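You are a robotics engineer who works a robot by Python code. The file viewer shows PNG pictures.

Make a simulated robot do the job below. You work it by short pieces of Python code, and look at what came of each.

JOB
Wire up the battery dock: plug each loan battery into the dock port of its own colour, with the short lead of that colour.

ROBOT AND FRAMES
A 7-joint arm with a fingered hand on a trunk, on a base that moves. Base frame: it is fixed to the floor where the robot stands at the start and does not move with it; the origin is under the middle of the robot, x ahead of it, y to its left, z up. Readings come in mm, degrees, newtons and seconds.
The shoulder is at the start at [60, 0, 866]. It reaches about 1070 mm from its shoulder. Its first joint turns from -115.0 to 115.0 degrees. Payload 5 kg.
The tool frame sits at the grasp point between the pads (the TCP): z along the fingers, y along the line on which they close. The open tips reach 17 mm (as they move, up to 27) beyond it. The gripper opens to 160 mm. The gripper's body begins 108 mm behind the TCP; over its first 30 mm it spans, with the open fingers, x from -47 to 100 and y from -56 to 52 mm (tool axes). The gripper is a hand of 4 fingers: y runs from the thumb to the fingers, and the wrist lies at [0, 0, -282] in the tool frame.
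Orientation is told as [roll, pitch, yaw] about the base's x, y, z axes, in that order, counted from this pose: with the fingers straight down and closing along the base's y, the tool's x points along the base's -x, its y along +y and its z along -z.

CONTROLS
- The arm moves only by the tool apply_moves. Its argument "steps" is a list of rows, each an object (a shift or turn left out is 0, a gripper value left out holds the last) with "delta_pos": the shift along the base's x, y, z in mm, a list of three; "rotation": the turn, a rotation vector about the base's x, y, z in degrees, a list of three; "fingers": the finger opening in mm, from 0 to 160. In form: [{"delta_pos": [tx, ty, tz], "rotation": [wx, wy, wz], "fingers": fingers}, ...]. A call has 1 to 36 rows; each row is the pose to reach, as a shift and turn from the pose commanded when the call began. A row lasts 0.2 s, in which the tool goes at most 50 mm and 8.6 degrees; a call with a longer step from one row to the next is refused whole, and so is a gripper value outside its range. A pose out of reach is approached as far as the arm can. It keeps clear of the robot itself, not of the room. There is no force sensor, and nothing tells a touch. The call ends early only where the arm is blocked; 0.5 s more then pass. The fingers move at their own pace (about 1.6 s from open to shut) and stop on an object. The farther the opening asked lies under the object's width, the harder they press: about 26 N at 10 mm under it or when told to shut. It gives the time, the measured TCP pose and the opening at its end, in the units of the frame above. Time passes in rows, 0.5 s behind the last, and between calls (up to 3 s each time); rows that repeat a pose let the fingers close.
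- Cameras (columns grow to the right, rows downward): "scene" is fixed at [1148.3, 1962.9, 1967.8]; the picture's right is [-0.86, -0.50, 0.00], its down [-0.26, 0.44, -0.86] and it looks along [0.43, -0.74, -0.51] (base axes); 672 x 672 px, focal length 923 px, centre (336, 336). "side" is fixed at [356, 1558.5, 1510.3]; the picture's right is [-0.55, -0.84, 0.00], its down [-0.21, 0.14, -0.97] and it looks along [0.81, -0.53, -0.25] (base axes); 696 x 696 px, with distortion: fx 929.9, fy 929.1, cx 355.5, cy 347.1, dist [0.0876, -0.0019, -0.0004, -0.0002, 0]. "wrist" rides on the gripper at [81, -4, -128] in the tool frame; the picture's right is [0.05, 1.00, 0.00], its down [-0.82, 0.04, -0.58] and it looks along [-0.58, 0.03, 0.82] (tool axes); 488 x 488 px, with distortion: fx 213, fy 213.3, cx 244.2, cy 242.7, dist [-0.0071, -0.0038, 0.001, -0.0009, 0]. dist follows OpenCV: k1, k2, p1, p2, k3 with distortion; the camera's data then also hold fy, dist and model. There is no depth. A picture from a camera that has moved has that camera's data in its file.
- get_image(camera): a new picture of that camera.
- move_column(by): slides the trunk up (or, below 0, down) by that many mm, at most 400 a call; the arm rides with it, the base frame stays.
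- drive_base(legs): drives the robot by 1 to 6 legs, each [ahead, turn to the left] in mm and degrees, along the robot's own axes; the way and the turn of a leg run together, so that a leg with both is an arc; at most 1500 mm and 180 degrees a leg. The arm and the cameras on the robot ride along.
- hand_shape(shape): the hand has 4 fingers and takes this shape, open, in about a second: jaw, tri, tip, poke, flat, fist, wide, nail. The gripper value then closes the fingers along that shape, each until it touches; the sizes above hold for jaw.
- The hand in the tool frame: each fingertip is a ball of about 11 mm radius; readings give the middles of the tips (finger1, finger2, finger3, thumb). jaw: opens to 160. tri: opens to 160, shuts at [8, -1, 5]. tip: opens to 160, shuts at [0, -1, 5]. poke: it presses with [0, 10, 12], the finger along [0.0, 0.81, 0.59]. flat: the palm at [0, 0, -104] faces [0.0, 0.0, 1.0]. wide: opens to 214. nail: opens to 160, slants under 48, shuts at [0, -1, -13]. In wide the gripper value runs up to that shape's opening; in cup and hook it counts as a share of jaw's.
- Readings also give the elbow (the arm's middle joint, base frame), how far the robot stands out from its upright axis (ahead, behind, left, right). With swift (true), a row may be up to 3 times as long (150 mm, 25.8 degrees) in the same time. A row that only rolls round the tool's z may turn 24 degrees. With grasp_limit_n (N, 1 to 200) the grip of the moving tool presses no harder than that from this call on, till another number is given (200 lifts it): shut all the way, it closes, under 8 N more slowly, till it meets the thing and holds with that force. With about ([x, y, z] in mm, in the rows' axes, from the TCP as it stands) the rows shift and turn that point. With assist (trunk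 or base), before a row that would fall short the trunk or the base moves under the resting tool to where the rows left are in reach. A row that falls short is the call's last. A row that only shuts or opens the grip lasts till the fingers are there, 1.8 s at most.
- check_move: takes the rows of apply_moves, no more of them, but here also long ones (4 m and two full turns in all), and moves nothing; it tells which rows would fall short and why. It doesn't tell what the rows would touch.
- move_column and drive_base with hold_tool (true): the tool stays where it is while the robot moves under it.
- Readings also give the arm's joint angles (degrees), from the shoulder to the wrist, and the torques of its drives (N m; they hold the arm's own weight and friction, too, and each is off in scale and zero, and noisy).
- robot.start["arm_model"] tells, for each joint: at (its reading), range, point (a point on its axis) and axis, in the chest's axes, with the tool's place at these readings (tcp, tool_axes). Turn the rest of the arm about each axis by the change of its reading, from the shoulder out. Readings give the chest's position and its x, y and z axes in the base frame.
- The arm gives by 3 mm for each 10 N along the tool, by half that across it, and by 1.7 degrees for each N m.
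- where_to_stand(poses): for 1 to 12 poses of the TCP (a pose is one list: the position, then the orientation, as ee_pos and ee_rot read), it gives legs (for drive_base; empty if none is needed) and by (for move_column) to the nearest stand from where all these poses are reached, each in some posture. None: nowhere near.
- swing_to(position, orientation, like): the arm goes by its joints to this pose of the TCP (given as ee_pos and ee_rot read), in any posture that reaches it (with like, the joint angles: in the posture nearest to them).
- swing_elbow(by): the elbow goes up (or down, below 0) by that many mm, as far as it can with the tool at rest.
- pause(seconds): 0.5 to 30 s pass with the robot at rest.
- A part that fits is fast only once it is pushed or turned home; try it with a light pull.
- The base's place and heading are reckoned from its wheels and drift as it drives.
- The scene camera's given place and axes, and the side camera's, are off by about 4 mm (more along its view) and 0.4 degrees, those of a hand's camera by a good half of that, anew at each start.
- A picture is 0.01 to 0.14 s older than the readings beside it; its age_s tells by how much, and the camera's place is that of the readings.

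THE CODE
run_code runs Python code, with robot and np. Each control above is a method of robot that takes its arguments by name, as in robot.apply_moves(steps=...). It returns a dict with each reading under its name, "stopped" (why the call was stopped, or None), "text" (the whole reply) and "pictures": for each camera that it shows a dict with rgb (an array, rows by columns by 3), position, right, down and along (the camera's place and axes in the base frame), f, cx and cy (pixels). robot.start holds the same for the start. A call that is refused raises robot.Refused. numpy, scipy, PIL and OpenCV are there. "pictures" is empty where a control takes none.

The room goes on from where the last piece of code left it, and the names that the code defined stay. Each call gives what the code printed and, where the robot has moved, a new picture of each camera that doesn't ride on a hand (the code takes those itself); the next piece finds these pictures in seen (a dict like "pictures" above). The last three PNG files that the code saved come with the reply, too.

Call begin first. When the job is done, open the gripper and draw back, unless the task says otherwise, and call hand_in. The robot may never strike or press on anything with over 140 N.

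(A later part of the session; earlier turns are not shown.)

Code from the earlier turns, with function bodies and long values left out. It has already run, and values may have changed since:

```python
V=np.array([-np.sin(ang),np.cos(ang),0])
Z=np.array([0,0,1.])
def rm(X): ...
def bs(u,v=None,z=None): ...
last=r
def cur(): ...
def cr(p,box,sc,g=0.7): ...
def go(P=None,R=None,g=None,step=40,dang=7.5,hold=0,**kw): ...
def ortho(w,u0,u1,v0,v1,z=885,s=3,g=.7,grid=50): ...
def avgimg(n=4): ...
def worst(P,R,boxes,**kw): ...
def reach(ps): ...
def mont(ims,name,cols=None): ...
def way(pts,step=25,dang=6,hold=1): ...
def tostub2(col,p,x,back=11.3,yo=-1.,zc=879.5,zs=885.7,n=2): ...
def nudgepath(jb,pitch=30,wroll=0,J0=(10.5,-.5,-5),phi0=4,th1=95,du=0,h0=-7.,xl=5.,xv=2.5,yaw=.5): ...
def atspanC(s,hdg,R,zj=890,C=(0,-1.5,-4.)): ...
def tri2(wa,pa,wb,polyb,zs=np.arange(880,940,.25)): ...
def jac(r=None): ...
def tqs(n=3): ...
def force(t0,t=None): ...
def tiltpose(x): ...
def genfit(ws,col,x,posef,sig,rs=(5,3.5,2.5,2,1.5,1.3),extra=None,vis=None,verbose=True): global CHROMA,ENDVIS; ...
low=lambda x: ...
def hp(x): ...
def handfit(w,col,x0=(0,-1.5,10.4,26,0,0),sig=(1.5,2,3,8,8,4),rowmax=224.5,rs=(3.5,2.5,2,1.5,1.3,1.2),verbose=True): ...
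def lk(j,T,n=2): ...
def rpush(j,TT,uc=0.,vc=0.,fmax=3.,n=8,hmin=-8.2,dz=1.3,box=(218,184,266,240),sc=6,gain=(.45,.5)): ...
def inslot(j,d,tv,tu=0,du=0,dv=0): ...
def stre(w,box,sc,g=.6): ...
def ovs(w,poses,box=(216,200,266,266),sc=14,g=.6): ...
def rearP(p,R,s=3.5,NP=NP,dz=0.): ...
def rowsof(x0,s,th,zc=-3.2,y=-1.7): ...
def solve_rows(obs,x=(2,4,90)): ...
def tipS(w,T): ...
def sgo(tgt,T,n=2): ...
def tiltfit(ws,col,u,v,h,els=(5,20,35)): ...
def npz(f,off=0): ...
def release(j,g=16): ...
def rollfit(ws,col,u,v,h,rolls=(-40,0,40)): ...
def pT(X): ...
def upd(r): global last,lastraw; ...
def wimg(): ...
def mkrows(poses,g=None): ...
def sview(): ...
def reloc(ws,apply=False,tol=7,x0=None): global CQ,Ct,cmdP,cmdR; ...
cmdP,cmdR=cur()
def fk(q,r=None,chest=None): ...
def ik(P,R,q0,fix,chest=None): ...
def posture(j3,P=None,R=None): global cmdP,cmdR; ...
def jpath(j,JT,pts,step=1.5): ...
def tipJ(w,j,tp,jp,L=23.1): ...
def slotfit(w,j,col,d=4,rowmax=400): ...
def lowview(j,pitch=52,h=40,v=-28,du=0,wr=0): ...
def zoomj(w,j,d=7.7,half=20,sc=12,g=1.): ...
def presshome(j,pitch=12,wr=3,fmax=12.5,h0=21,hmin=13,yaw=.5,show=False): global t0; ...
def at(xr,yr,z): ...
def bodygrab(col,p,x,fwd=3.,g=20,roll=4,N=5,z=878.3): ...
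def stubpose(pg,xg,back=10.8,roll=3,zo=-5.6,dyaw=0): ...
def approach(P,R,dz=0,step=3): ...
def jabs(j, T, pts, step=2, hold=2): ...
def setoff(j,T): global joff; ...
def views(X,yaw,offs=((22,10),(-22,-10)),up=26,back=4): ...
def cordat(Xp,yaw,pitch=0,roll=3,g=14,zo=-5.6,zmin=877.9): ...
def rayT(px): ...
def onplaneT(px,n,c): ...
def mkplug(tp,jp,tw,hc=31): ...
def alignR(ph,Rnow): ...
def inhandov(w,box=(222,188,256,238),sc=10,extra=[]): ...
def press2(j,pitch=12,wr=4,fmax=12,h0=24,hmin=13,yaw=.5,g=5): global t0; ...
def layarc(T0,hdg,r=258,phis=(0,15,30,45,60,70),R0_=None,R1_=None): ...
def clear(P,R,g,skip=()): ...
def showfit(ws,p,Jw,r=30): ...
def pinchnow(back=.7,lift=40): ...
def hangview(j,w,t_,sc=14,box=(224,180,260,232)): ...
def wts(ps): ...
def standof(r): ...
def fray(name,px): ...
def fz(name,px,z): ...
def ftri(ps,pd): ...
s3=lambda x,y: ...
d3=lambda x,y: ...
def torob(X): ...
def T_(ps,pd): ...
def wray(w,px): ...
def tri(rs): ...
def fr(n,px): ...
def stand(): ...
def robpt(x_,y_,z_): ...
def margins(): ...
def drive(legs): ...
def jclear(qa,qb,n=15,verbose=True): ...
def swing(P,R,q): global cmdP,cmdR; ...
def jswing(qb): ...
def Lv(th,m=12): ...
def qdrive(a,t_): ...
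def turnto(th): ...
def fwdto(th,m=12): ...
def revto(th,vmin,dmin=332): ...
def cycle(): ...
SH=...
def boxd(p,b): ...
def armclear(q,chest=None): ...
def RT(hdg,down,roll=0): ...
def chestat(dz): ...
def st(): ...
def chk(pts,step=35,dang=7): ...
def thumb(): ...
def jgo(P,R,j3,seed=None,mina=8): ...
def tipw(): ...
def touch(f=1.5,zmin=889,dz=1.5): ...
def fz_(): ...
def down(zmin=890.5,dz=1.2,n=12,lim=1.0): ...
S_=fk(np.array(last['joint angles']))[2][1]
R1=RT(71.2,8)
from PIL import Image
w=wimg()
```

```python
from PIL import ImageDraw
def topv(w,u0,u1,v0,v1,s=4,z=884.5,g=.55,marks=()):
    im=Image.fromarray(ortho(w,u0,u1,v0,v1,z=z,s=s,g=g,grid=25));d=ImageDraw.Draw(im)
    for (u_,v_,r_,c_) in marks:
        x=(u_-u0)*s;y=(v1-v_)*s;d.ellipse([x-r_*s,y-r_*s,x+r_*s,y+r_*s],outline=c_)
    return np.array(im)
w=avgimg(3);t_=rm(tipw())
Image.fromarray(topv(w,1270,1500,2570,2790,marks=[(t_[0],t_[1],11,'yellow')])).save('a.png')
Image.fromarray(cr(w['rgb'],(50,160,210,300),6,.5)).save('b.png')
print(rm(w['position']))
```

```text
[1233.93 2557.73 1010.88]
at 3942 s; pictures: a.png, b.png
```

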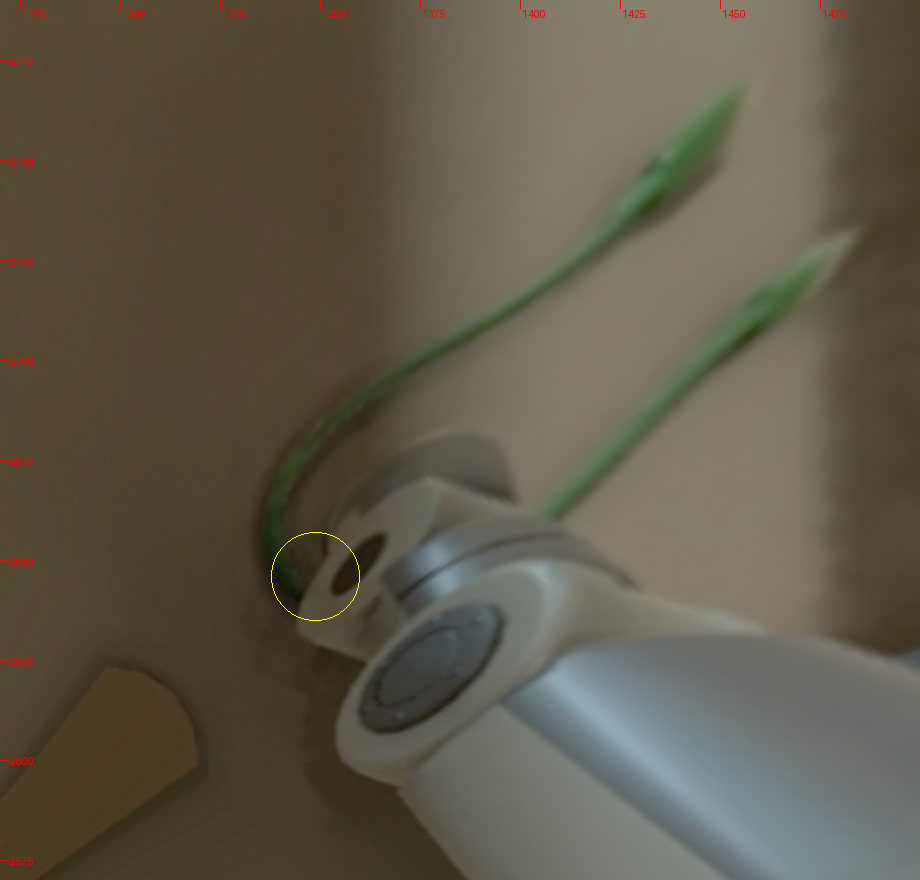

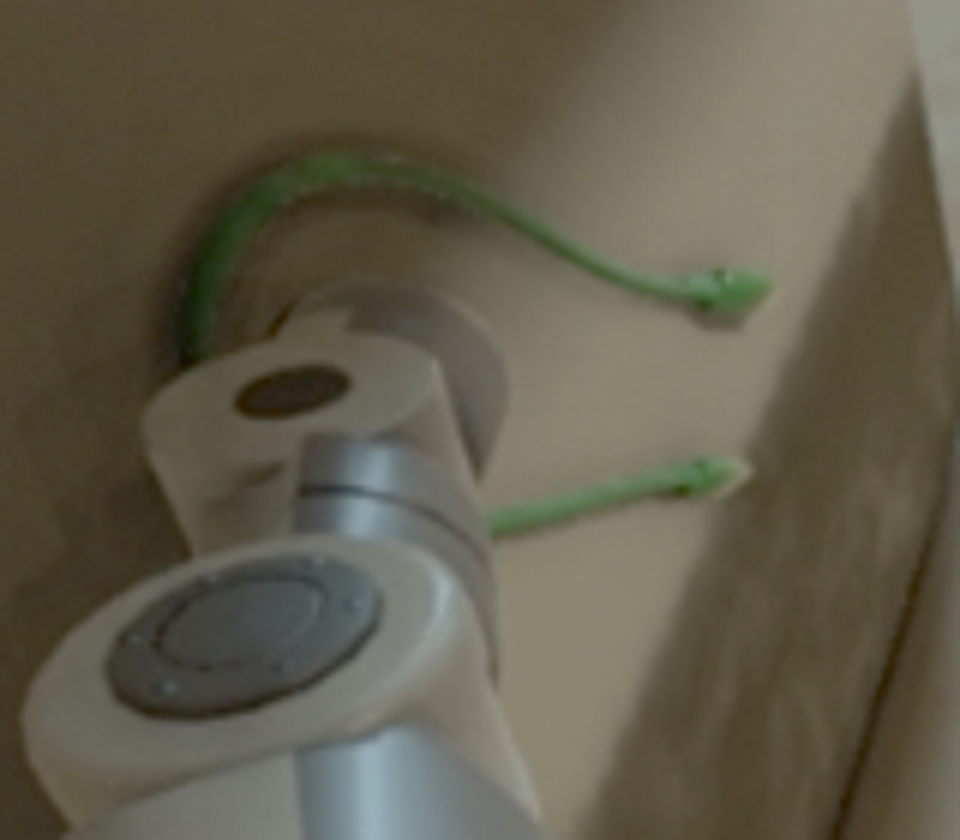

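```python
def wdist(P,R):
    S_=fk(np.array(last['joint angles']))[2][1];return np.linalg.norm(P+R@np.array([0,0,-282.])-S_)
print(wdist(cmdP,cmdR))
for du,dv,dz in ((0,0,-11),(3,2,-11),(4,3,-11),(5,5,-11)):
    P=cmdP+bs(du,dv,dz);print(du,dv,dz,round(wdist(P,cmdR),1),reach([(P,cmdR)])[0])
```

```text
773.4622587448795
0 0 -11 775.6 True
3 2 -11 778.4 True
4 3 -11 779.7 True
5 5 -11 781.8 True
at 3942 s; pictures: scene, side
```

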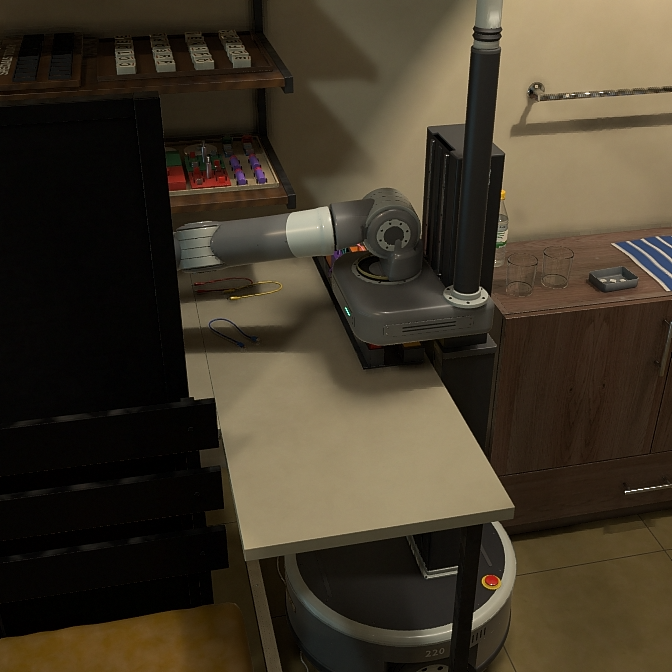

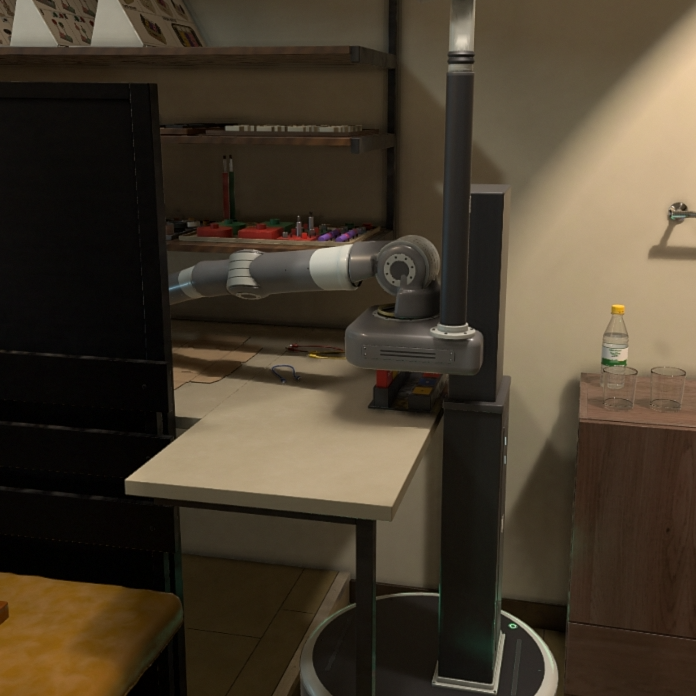

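```python
go(cmdP+bs(3,2,-4),step=3,hold=1);st();print(rm(tipw()))
if last['chest position'][2]>1178:
    t0=tqs(3)
    y0=thumb()[1]
    for k in range(10):
        go(cmdP-Z*1.2,step=3,hold=1);print(rm(tipw()),fz_(),thumb()[1],round(last['chest position'][2],1))
        if thumb()[1]>y0+1.0 or fz_()<-2.2 or tipw()[2]<891 or last['chest position'][2]<1176:break
st()
w=avgimg(2);t_=rm(tipw())
Image.fromarray(topv(w,1270,1500,2570,2790,marks=[(t_[0],t_[1],11,'yellow')])).save('a.png')
Image.fromarray(cr(w['rgb'],(50,160,210,300),6,.5)).save('b.png')
```

```text
[  6.8  95.7 -65.3  27.   16.  -17.3  60.1] elbow [1094. 2044. 1129.] arm (np.float64(36.9), 'fore', 'shelf') chest 1182.7
[1352.49 2646.89  898.16]
[1352.27 2647.1   898.06] 0.4 -93.0 1182.7
[1353.85 2646.44  897.86] -0.1 -93.0 1182.7
[1350.69 2645.84  895.86] 1.0 -93.0 1182.7
[1353.02 2647.9   894.06] -0.2 -93.0 1182.7
[1353.53 2646.71  894.91] -0.9 -91.8 1182.7
[  7.3  96.4 -65.8  25.9  17.5 -17.   58.9] elbow [1099. 2046. 1124.] arm (np.float64(39.8), 'fore', 'shelf') chest 1182.7
at 3947 s; pictures: scene, side, a.png, b.png
```

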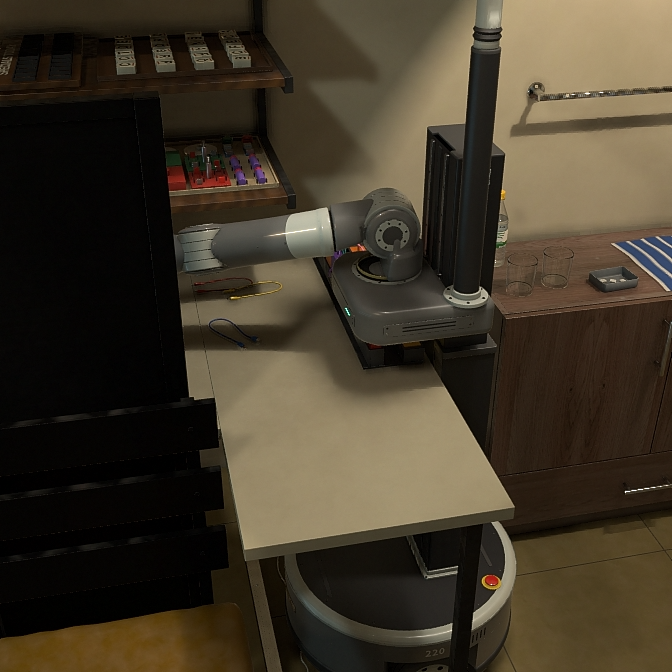

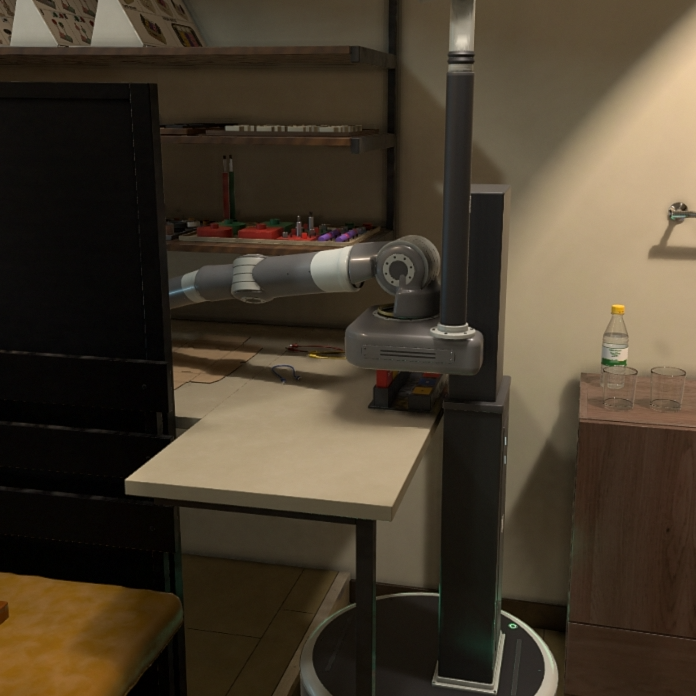

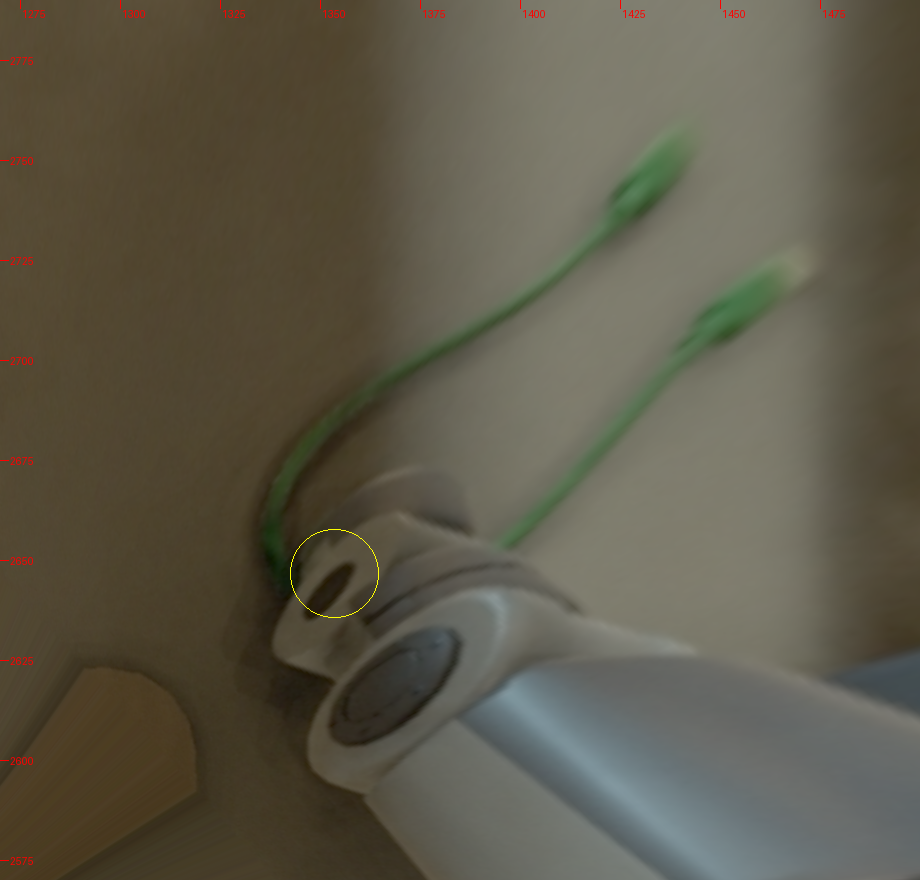

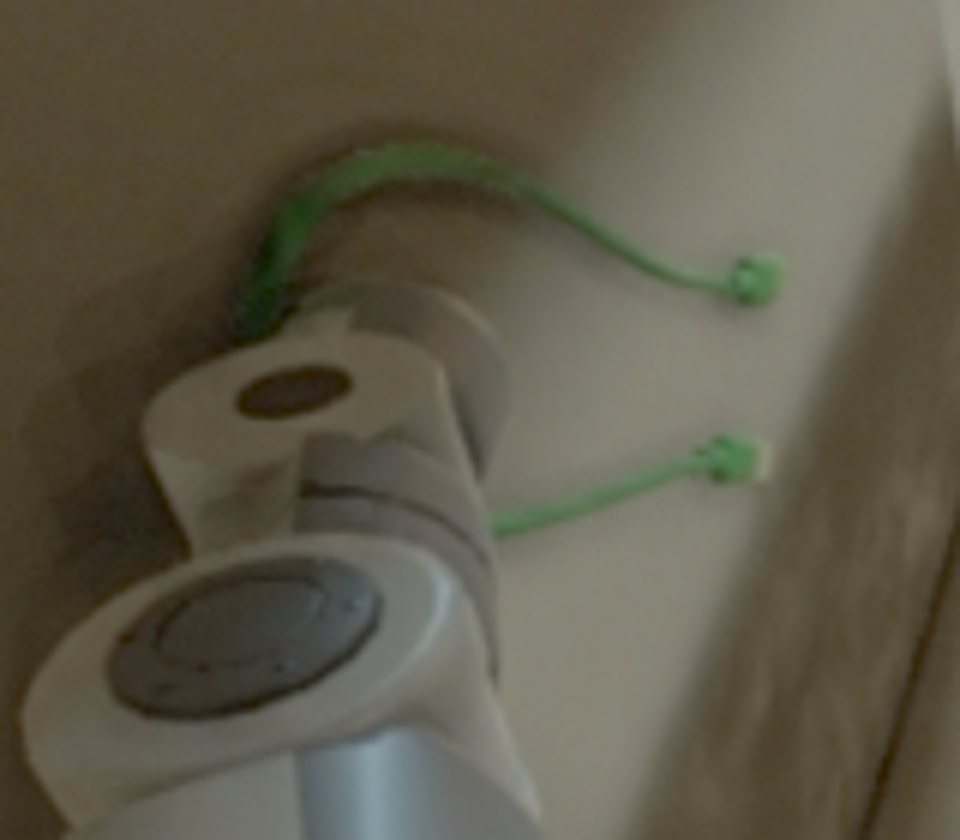

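```python
TH=np.array([0.3,-93.,4.5])
def tippose(u,v,z,dn,hdg=None):
    S_=rm(fk(np.array(last['joint angles']))[2][1])
    hdg=np.degrees(np.arctan2(v-S_[1],u-S_[0])) if hdg is None else hdg
    R=RT(hdg,dn);return bs(u,v,z)-R@TH,R
tc=rm(cmdP+cmdR@TH);print(tc)
zt=tc[2]
P,R=tippose(tc[0]-25,tc[1]+5,zt,8);print(wdist(P,R))
go(P,R,step=3,dang=1,hold=1);st();print(rm(tipw()),fz_(),thumb())
def look(u0,u1,v0,v1,s=4):
    global w
    w=avgimg(2);t_=rm(tipw())
    mont([topv(w,u0,u1,v0,v1,s=s,marks=[(t_[0],t_[1],11,'yellow')]),cr(w['rgb'],(20,130,240,350),4,.5)],'a.png')
look(1270,1500,2570,2790)
```

```text
[1352. 2647.  894.]
775.19298062907
[  4.4  95.6 -64.6  28.9  17.4 -18.4  59.1] elbow [1081. 2051. 1129.] arm (np.float64(49.7), 'fore', 'shelf') chest 1182.7
[1328.85 2650.66  896.  ] -0.7 [ -0.9 -91.8   4.1]
at 3950 s; pictures: scene, side, a.png
```

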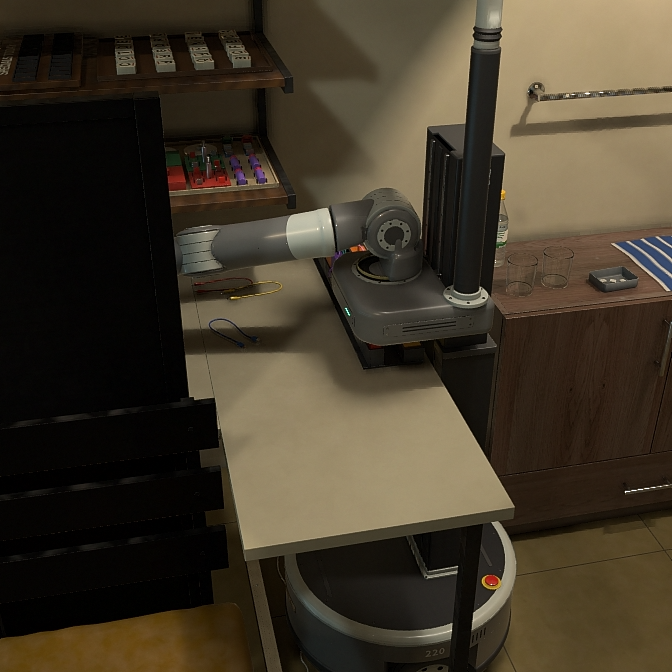

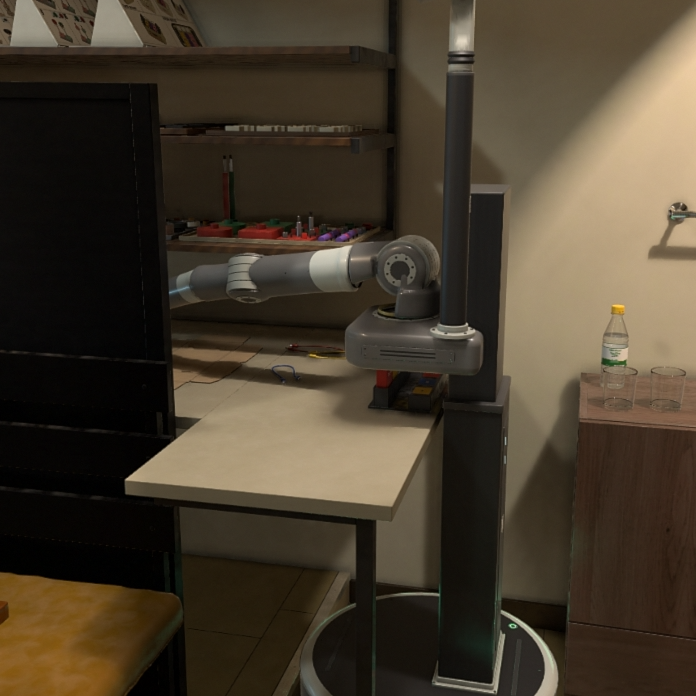

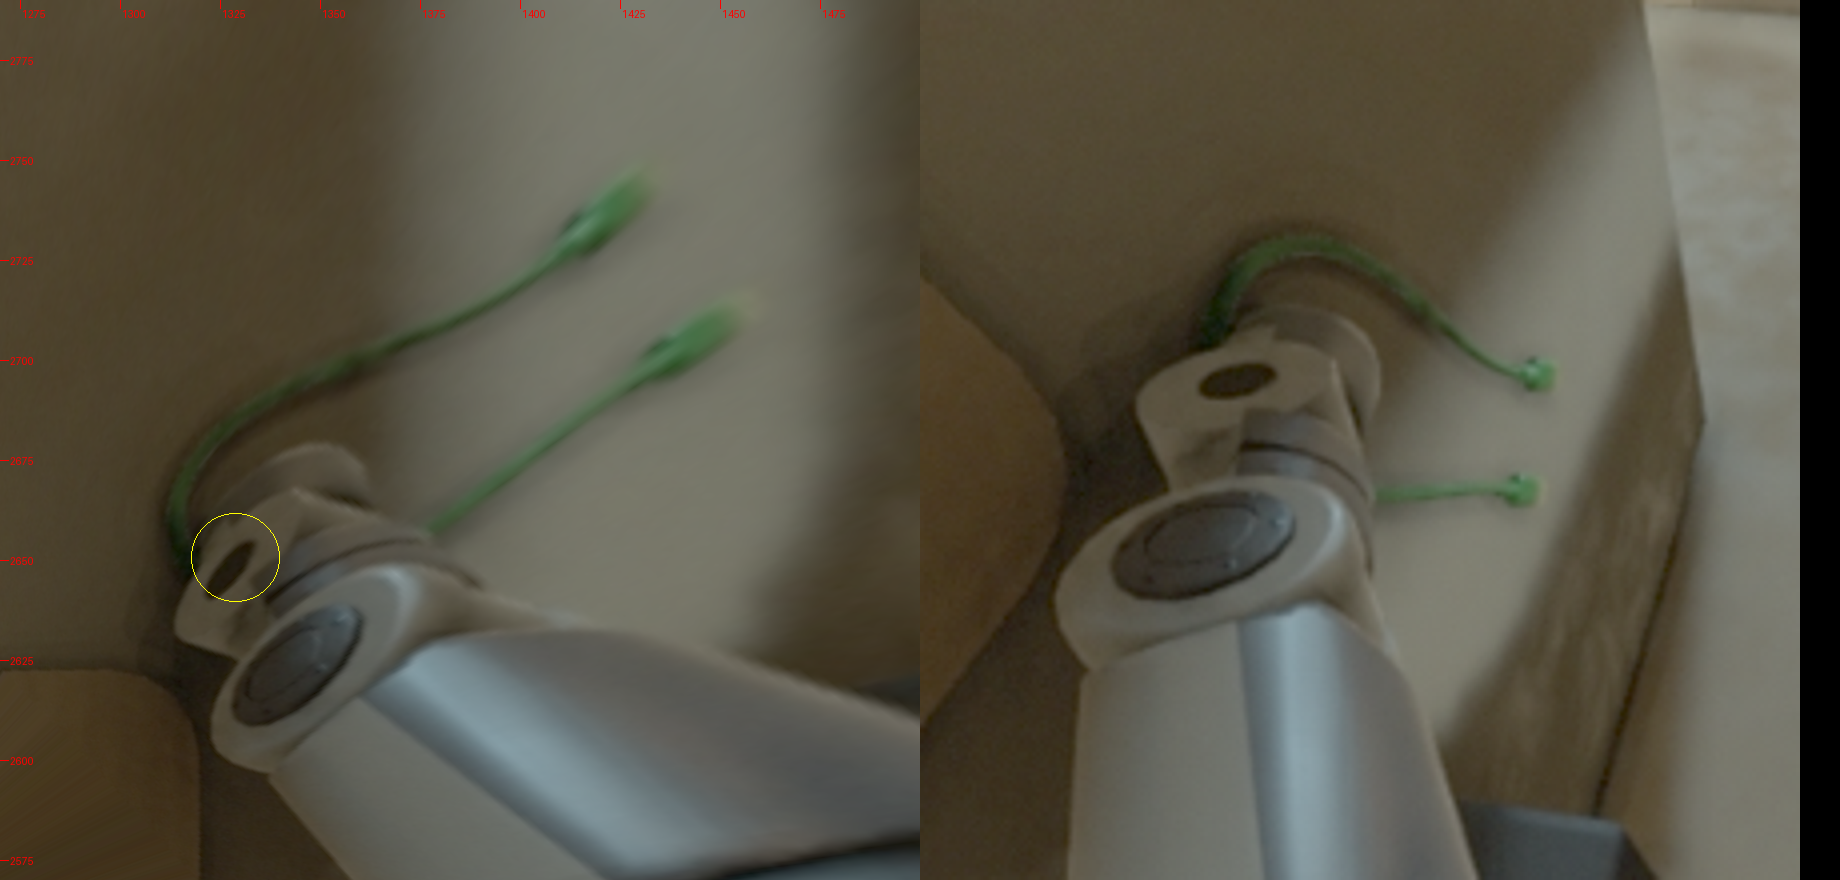

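```python
def drag(pts,z=None,step=5):
    z=zt if z is None else z
    ps=[tippose(u,v,z,dn) for u,v,dn in pts];print([round(wdist(*p),1) for p in ps])
    assert max(wdist(*p) for p in ps)<781
    way(ps,step=step,dang=1.5,hold=1);st();print(rm(tipw()),fz_(),thumb())
drag([(1300,2659,8.5),(1260,2664,11)])
look(1180,1440,2570,2790)
```

```text
[np.float64(774.8), np.float64(773.3)]
[  0.5  93.4 -60.5  30.6   5.  -17.3  66.2] elbow [1054. 2058. 1144.] arm (np.float64(61.8), 'fore', 'shelf') chest 1184.7
[1260.19 2662.48  895.19] 1.2 [  0.1 -92.8   3.4]
at 3953 s; pictures: scene, side, a.png
```

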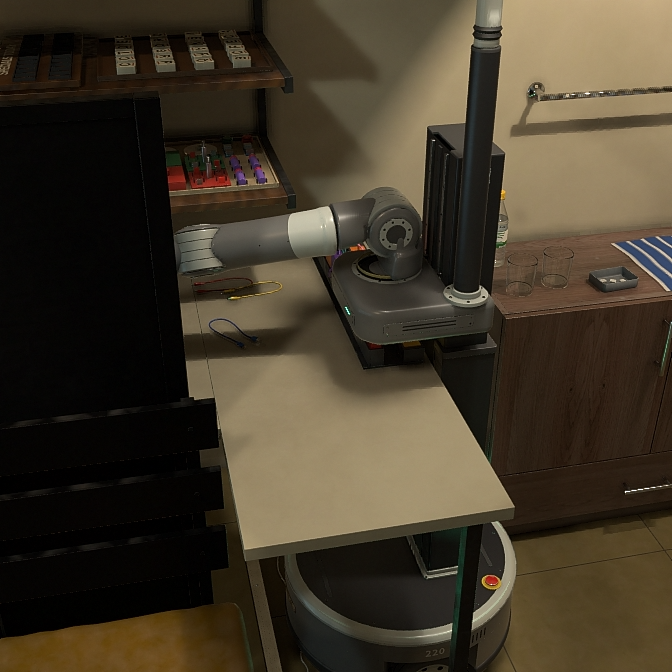

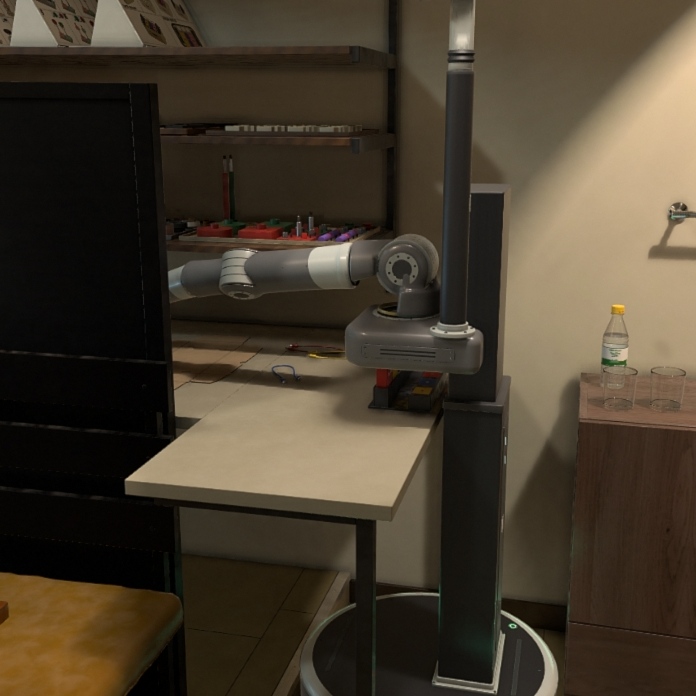

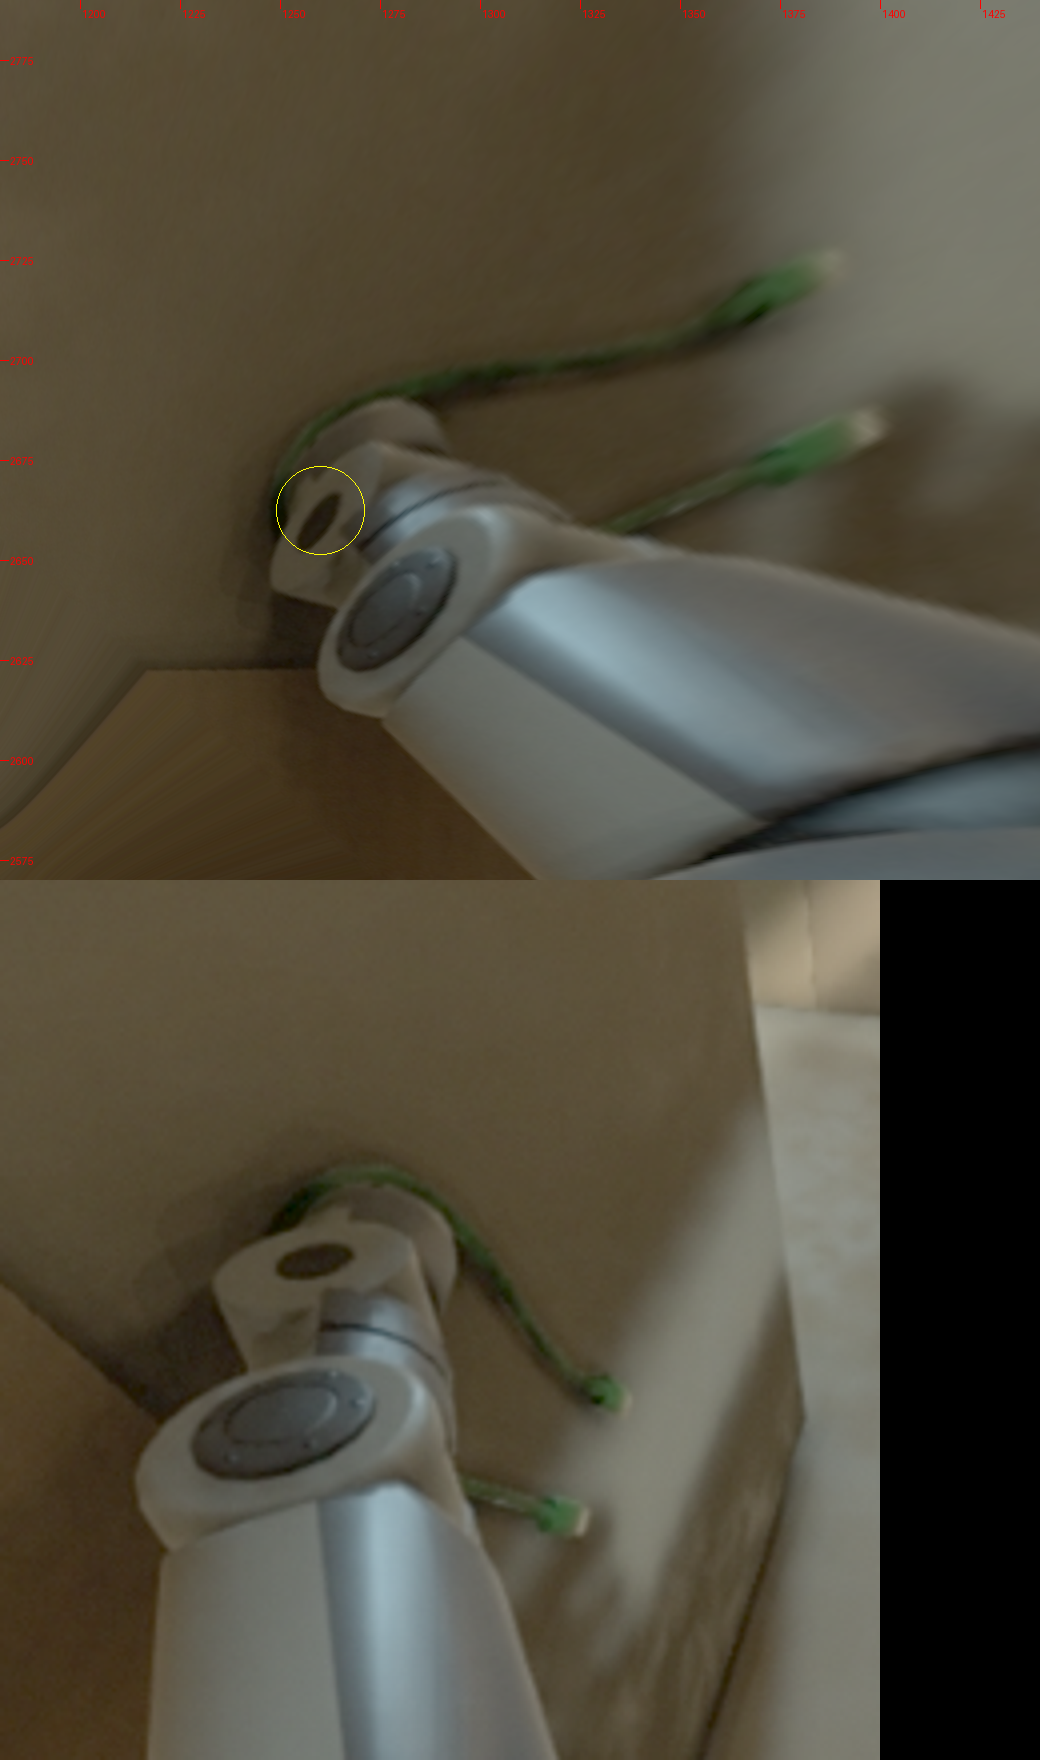

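```python
zt=893.3
drag([(1230,2664,12.5),(1160,2664,15),(1090,2660,17)])
look(1020,1260,2570,2790)
```

```text
[np.float64(770.6), np.float64(763.4), np.float64(756.5)]
[-11.1  82.7 -46.4  43.4 -19.9 -19.4  74.7] elbow [ 971. 2056. 1193.] arm (np.float64(104.4), 'upper', 'bats') chest 1170.3
[1090.66 2658.64  893.98] -1.3 [  0.1 -92.8   3.4]
at 3961 s; pictures: scene, side, a.png
```

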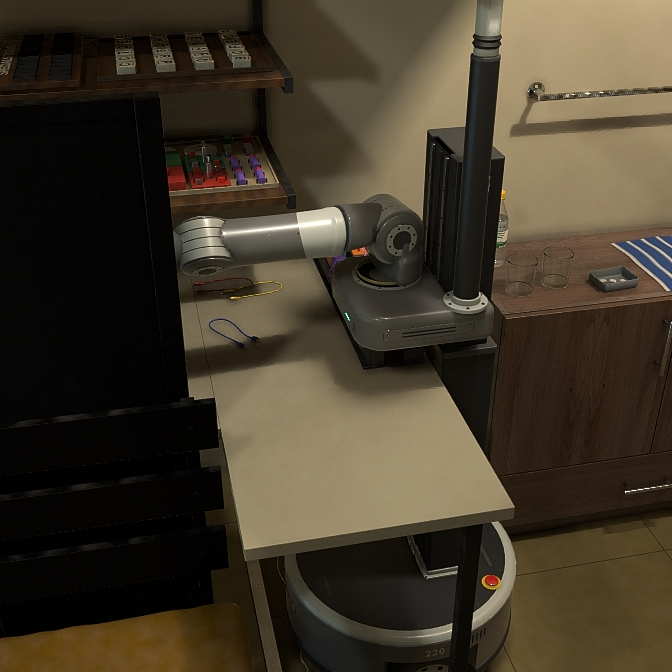

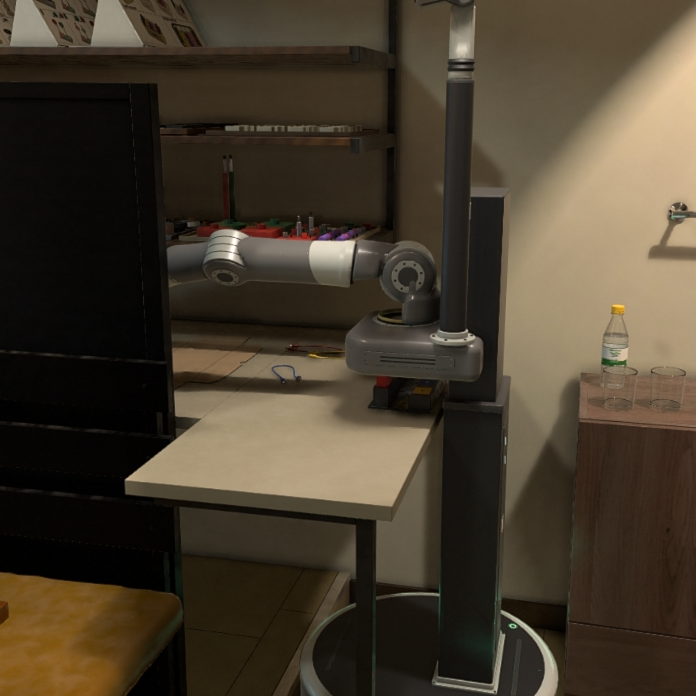

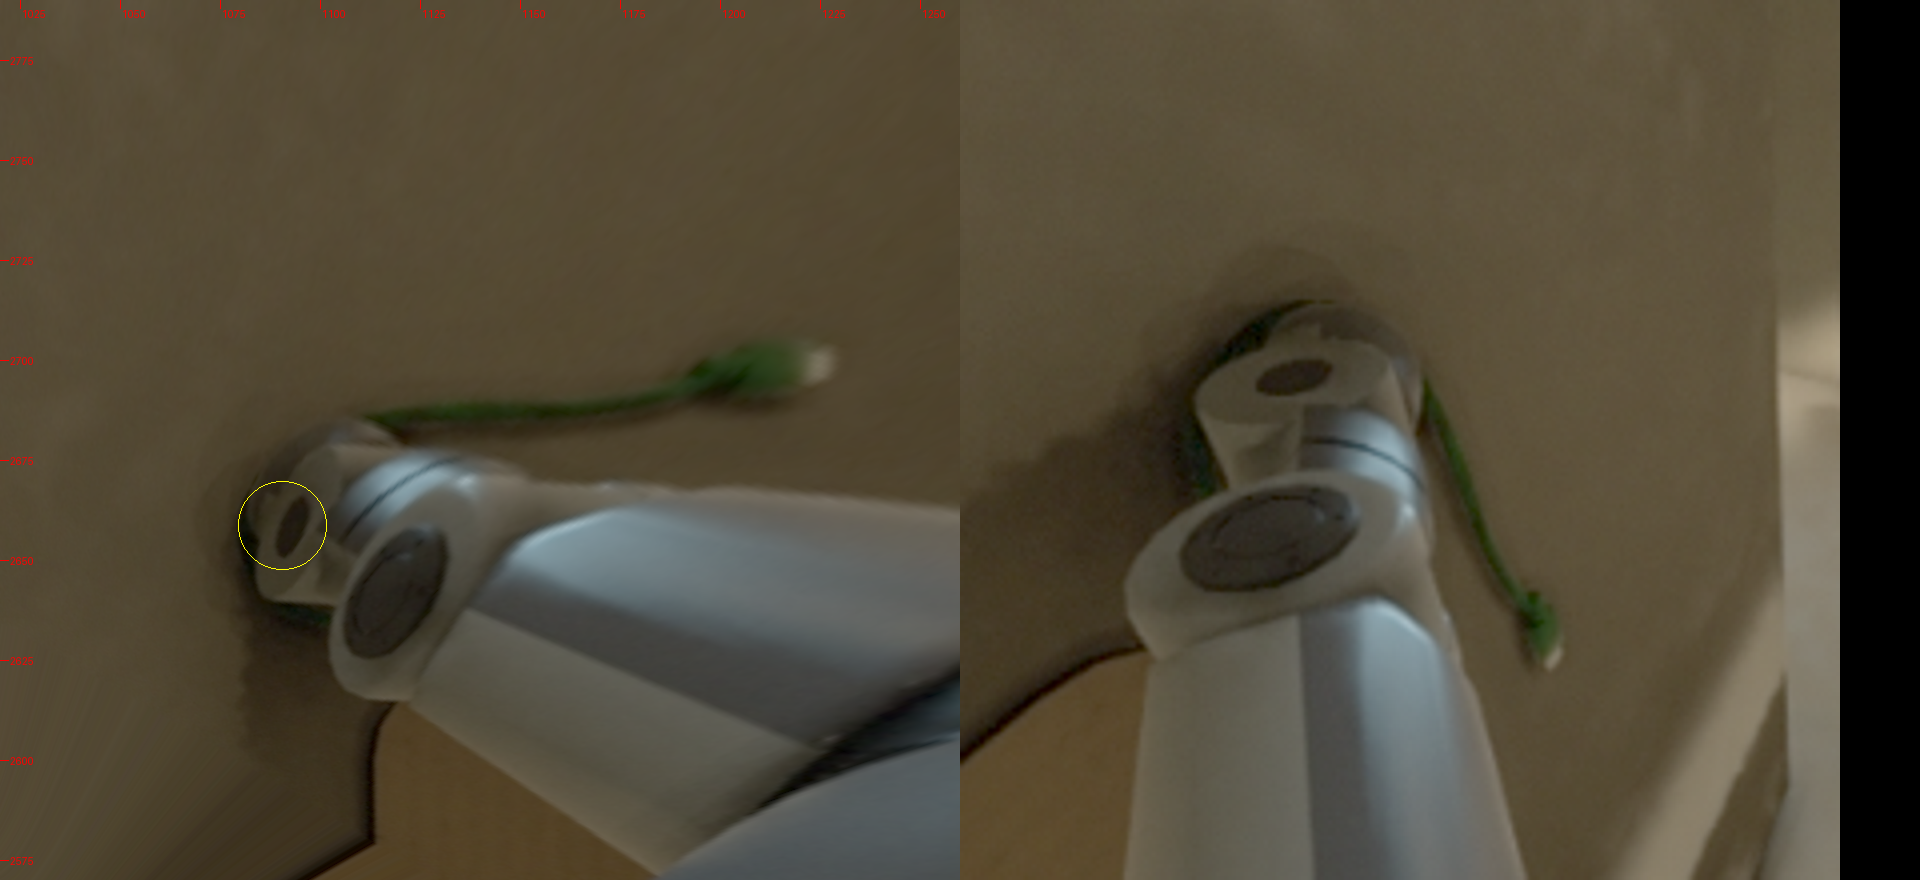

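```python
r=upd(robot.move_column(by=55));print(r['stopped']);cmdP=cmdP+Z*55
print(rm(cur()[0]-cmdP));st()
w=avgimg(2);t_=rm(tipw());print(t_)
mont([topv(w,1020,1280,2540,2760,s=4,marks=[(t_[0],t_[1],11,'yellow')]),cr(w['rgb'],(0,130,240,370),3.6,.5)],'a.png')
```

```text
None
[ 0.76  0.47 -0.67]
[-11.4  82.8 -47.2  43.7 -20.  -19.7  75.9] elbow [ 969. 2055. 1246.] arm (np.float64(99.3), 'wrist', 'shelf') chest 1224.4
[1090.84 2660.23  948.2 ]
at 3963 s; pictures: scene, side, a.png
```

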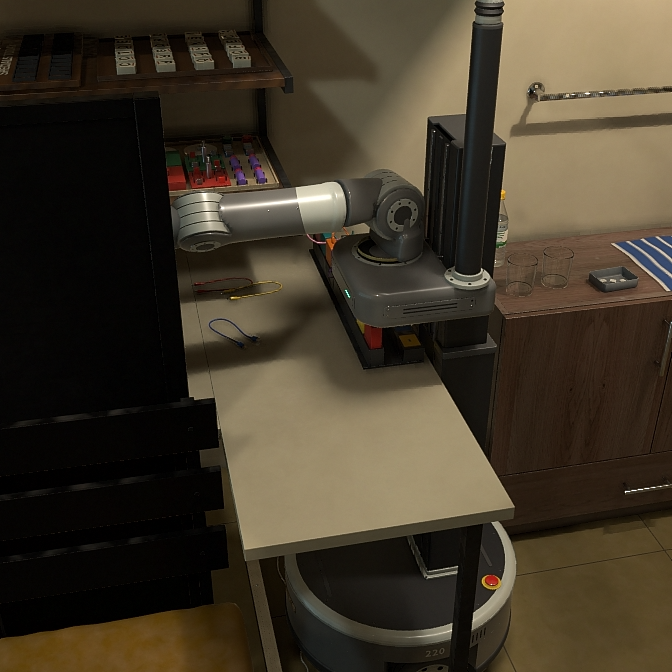

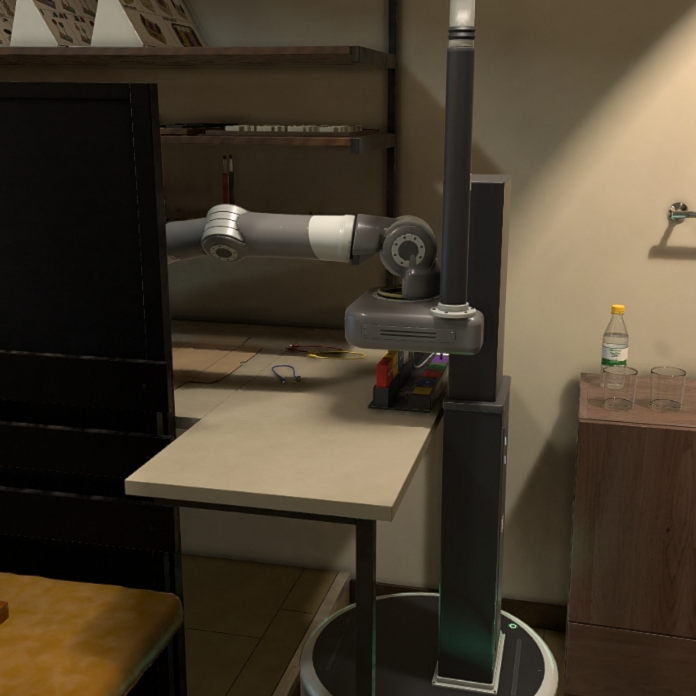

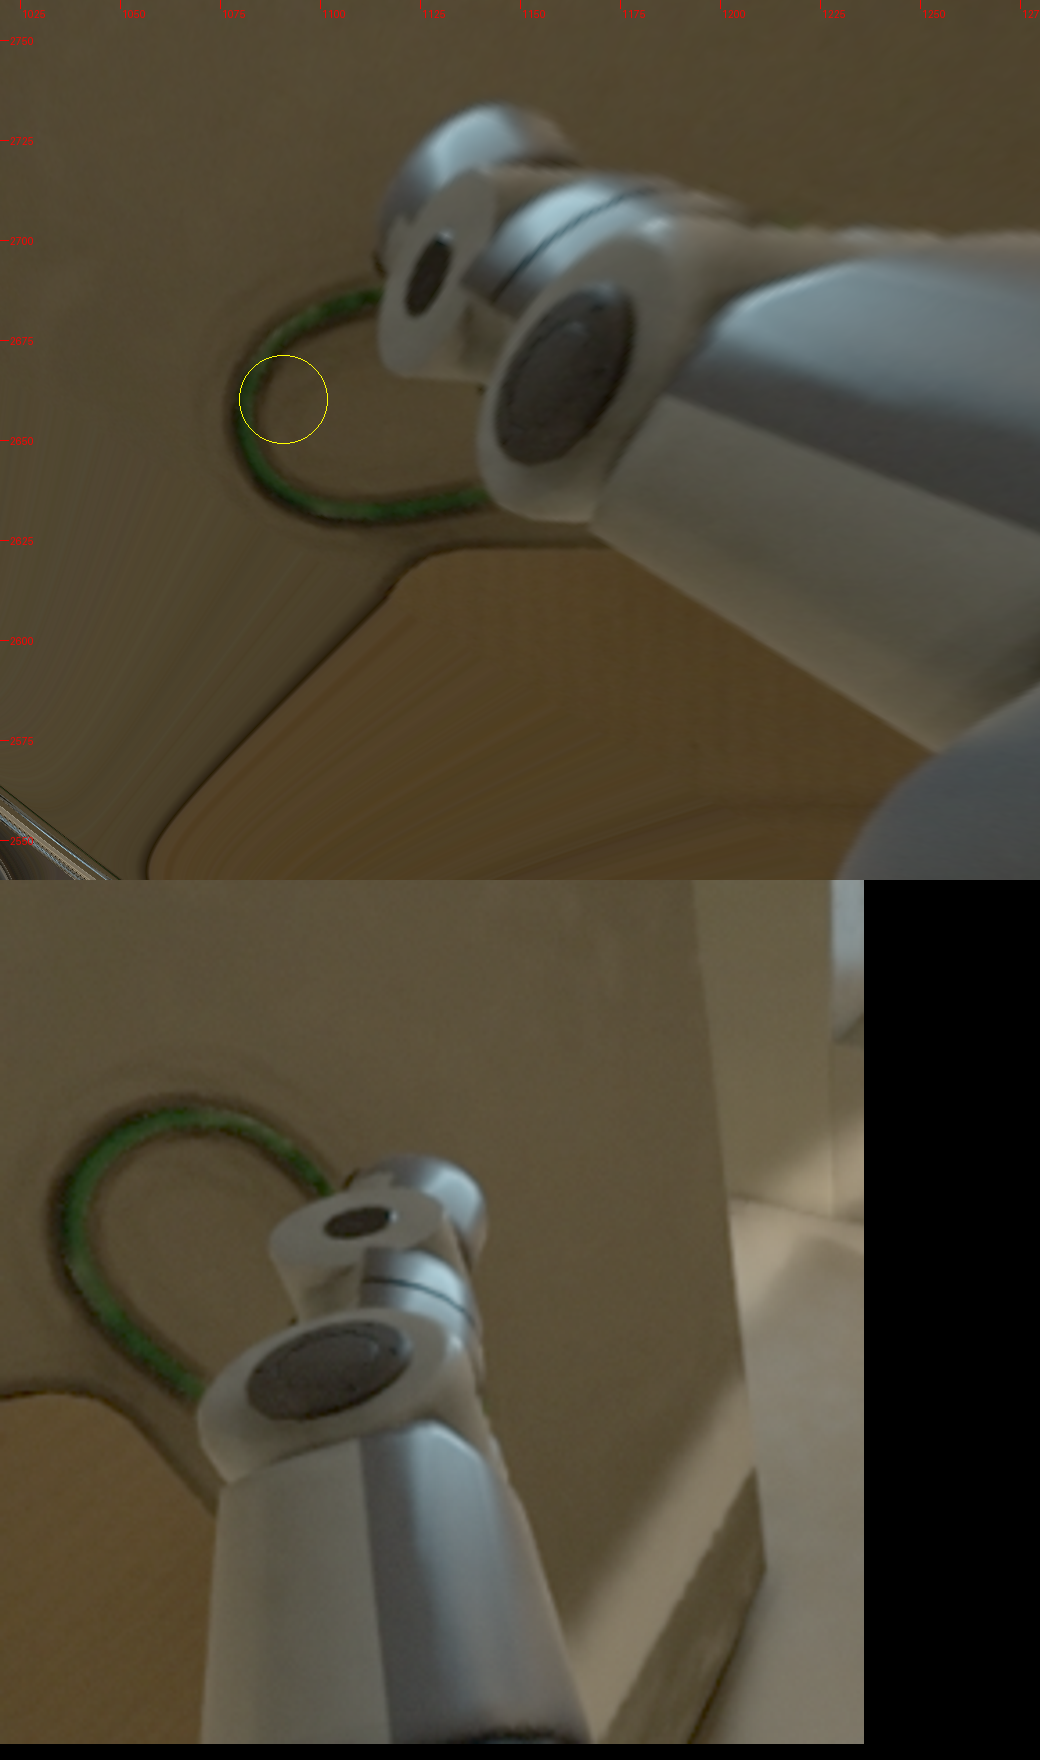

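```python
for p_ in [(1098,2658,17),(1030,2655,18),(990,2635,20),(972,2590,24),(970,2500,30),(970,2420,34)]:
    P,R=tippose(p_[0],p_[1],893.3,p_[2]);print(p_,round(wdist(P,R)),worst(P,R,SH,gap=160))
go(*tippose(1098,2658,900,17),step=12,hold=1);st();print(rm(tipw()))
t0=tqs(2)
go(*tippose(1098,2658,893.5,17),step=2,hold=1);print(rm(tipw()),fz_(),thumb())
zt=893.3
drag([(1030,2655,18),(990,2635,20)],step=6)
look(920,1160,2530,2750)
```

```text
(1098, 2658, 17) 762 ('shelf', 92.2, [-30, 124, -14])
(1030, 2655, 18) 759 ('panel', 118.0, [88, -4, -137])
(990, 2635, 20) 744 ('panel', 82.4, [88, -4, -137])
(972, 2590, 24) 711 ('panel', 66.1, [88, -4, -137])
(970, 2500, 30) 640 ('panel', 64.0, [88, -4, -137])
(970, 2420, 34) 575 ('panel', 63.8, [88, -4, -137])
[-10.8  89.  -50.9  40.1  -8.9 -20.   70.6] elbow [ 973. 2055. 1207.] arm (np.float64(115.2), 'wrist', 'shelf') chest 1224.5
[1098.36 2659.21  898.5 ]
[1097.96 2659.76  894.97] -1.8 [  0.6 -92.2   4.3]
[np.float64(758.8), np.float64(744.0)]
[-19.2  83.5 -46.1  49.4 -14.7 -22.2  71. ] elbow [ 915. 2044. 1233.] arm (np.float64(63.7), 'fore', 'panel') chest 1218.5
[ 990.73 2634.42  895.32] -2.9 [  0.7 -93.6   4.1]
at 3971 s; pictures: scene, side, a.png
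```

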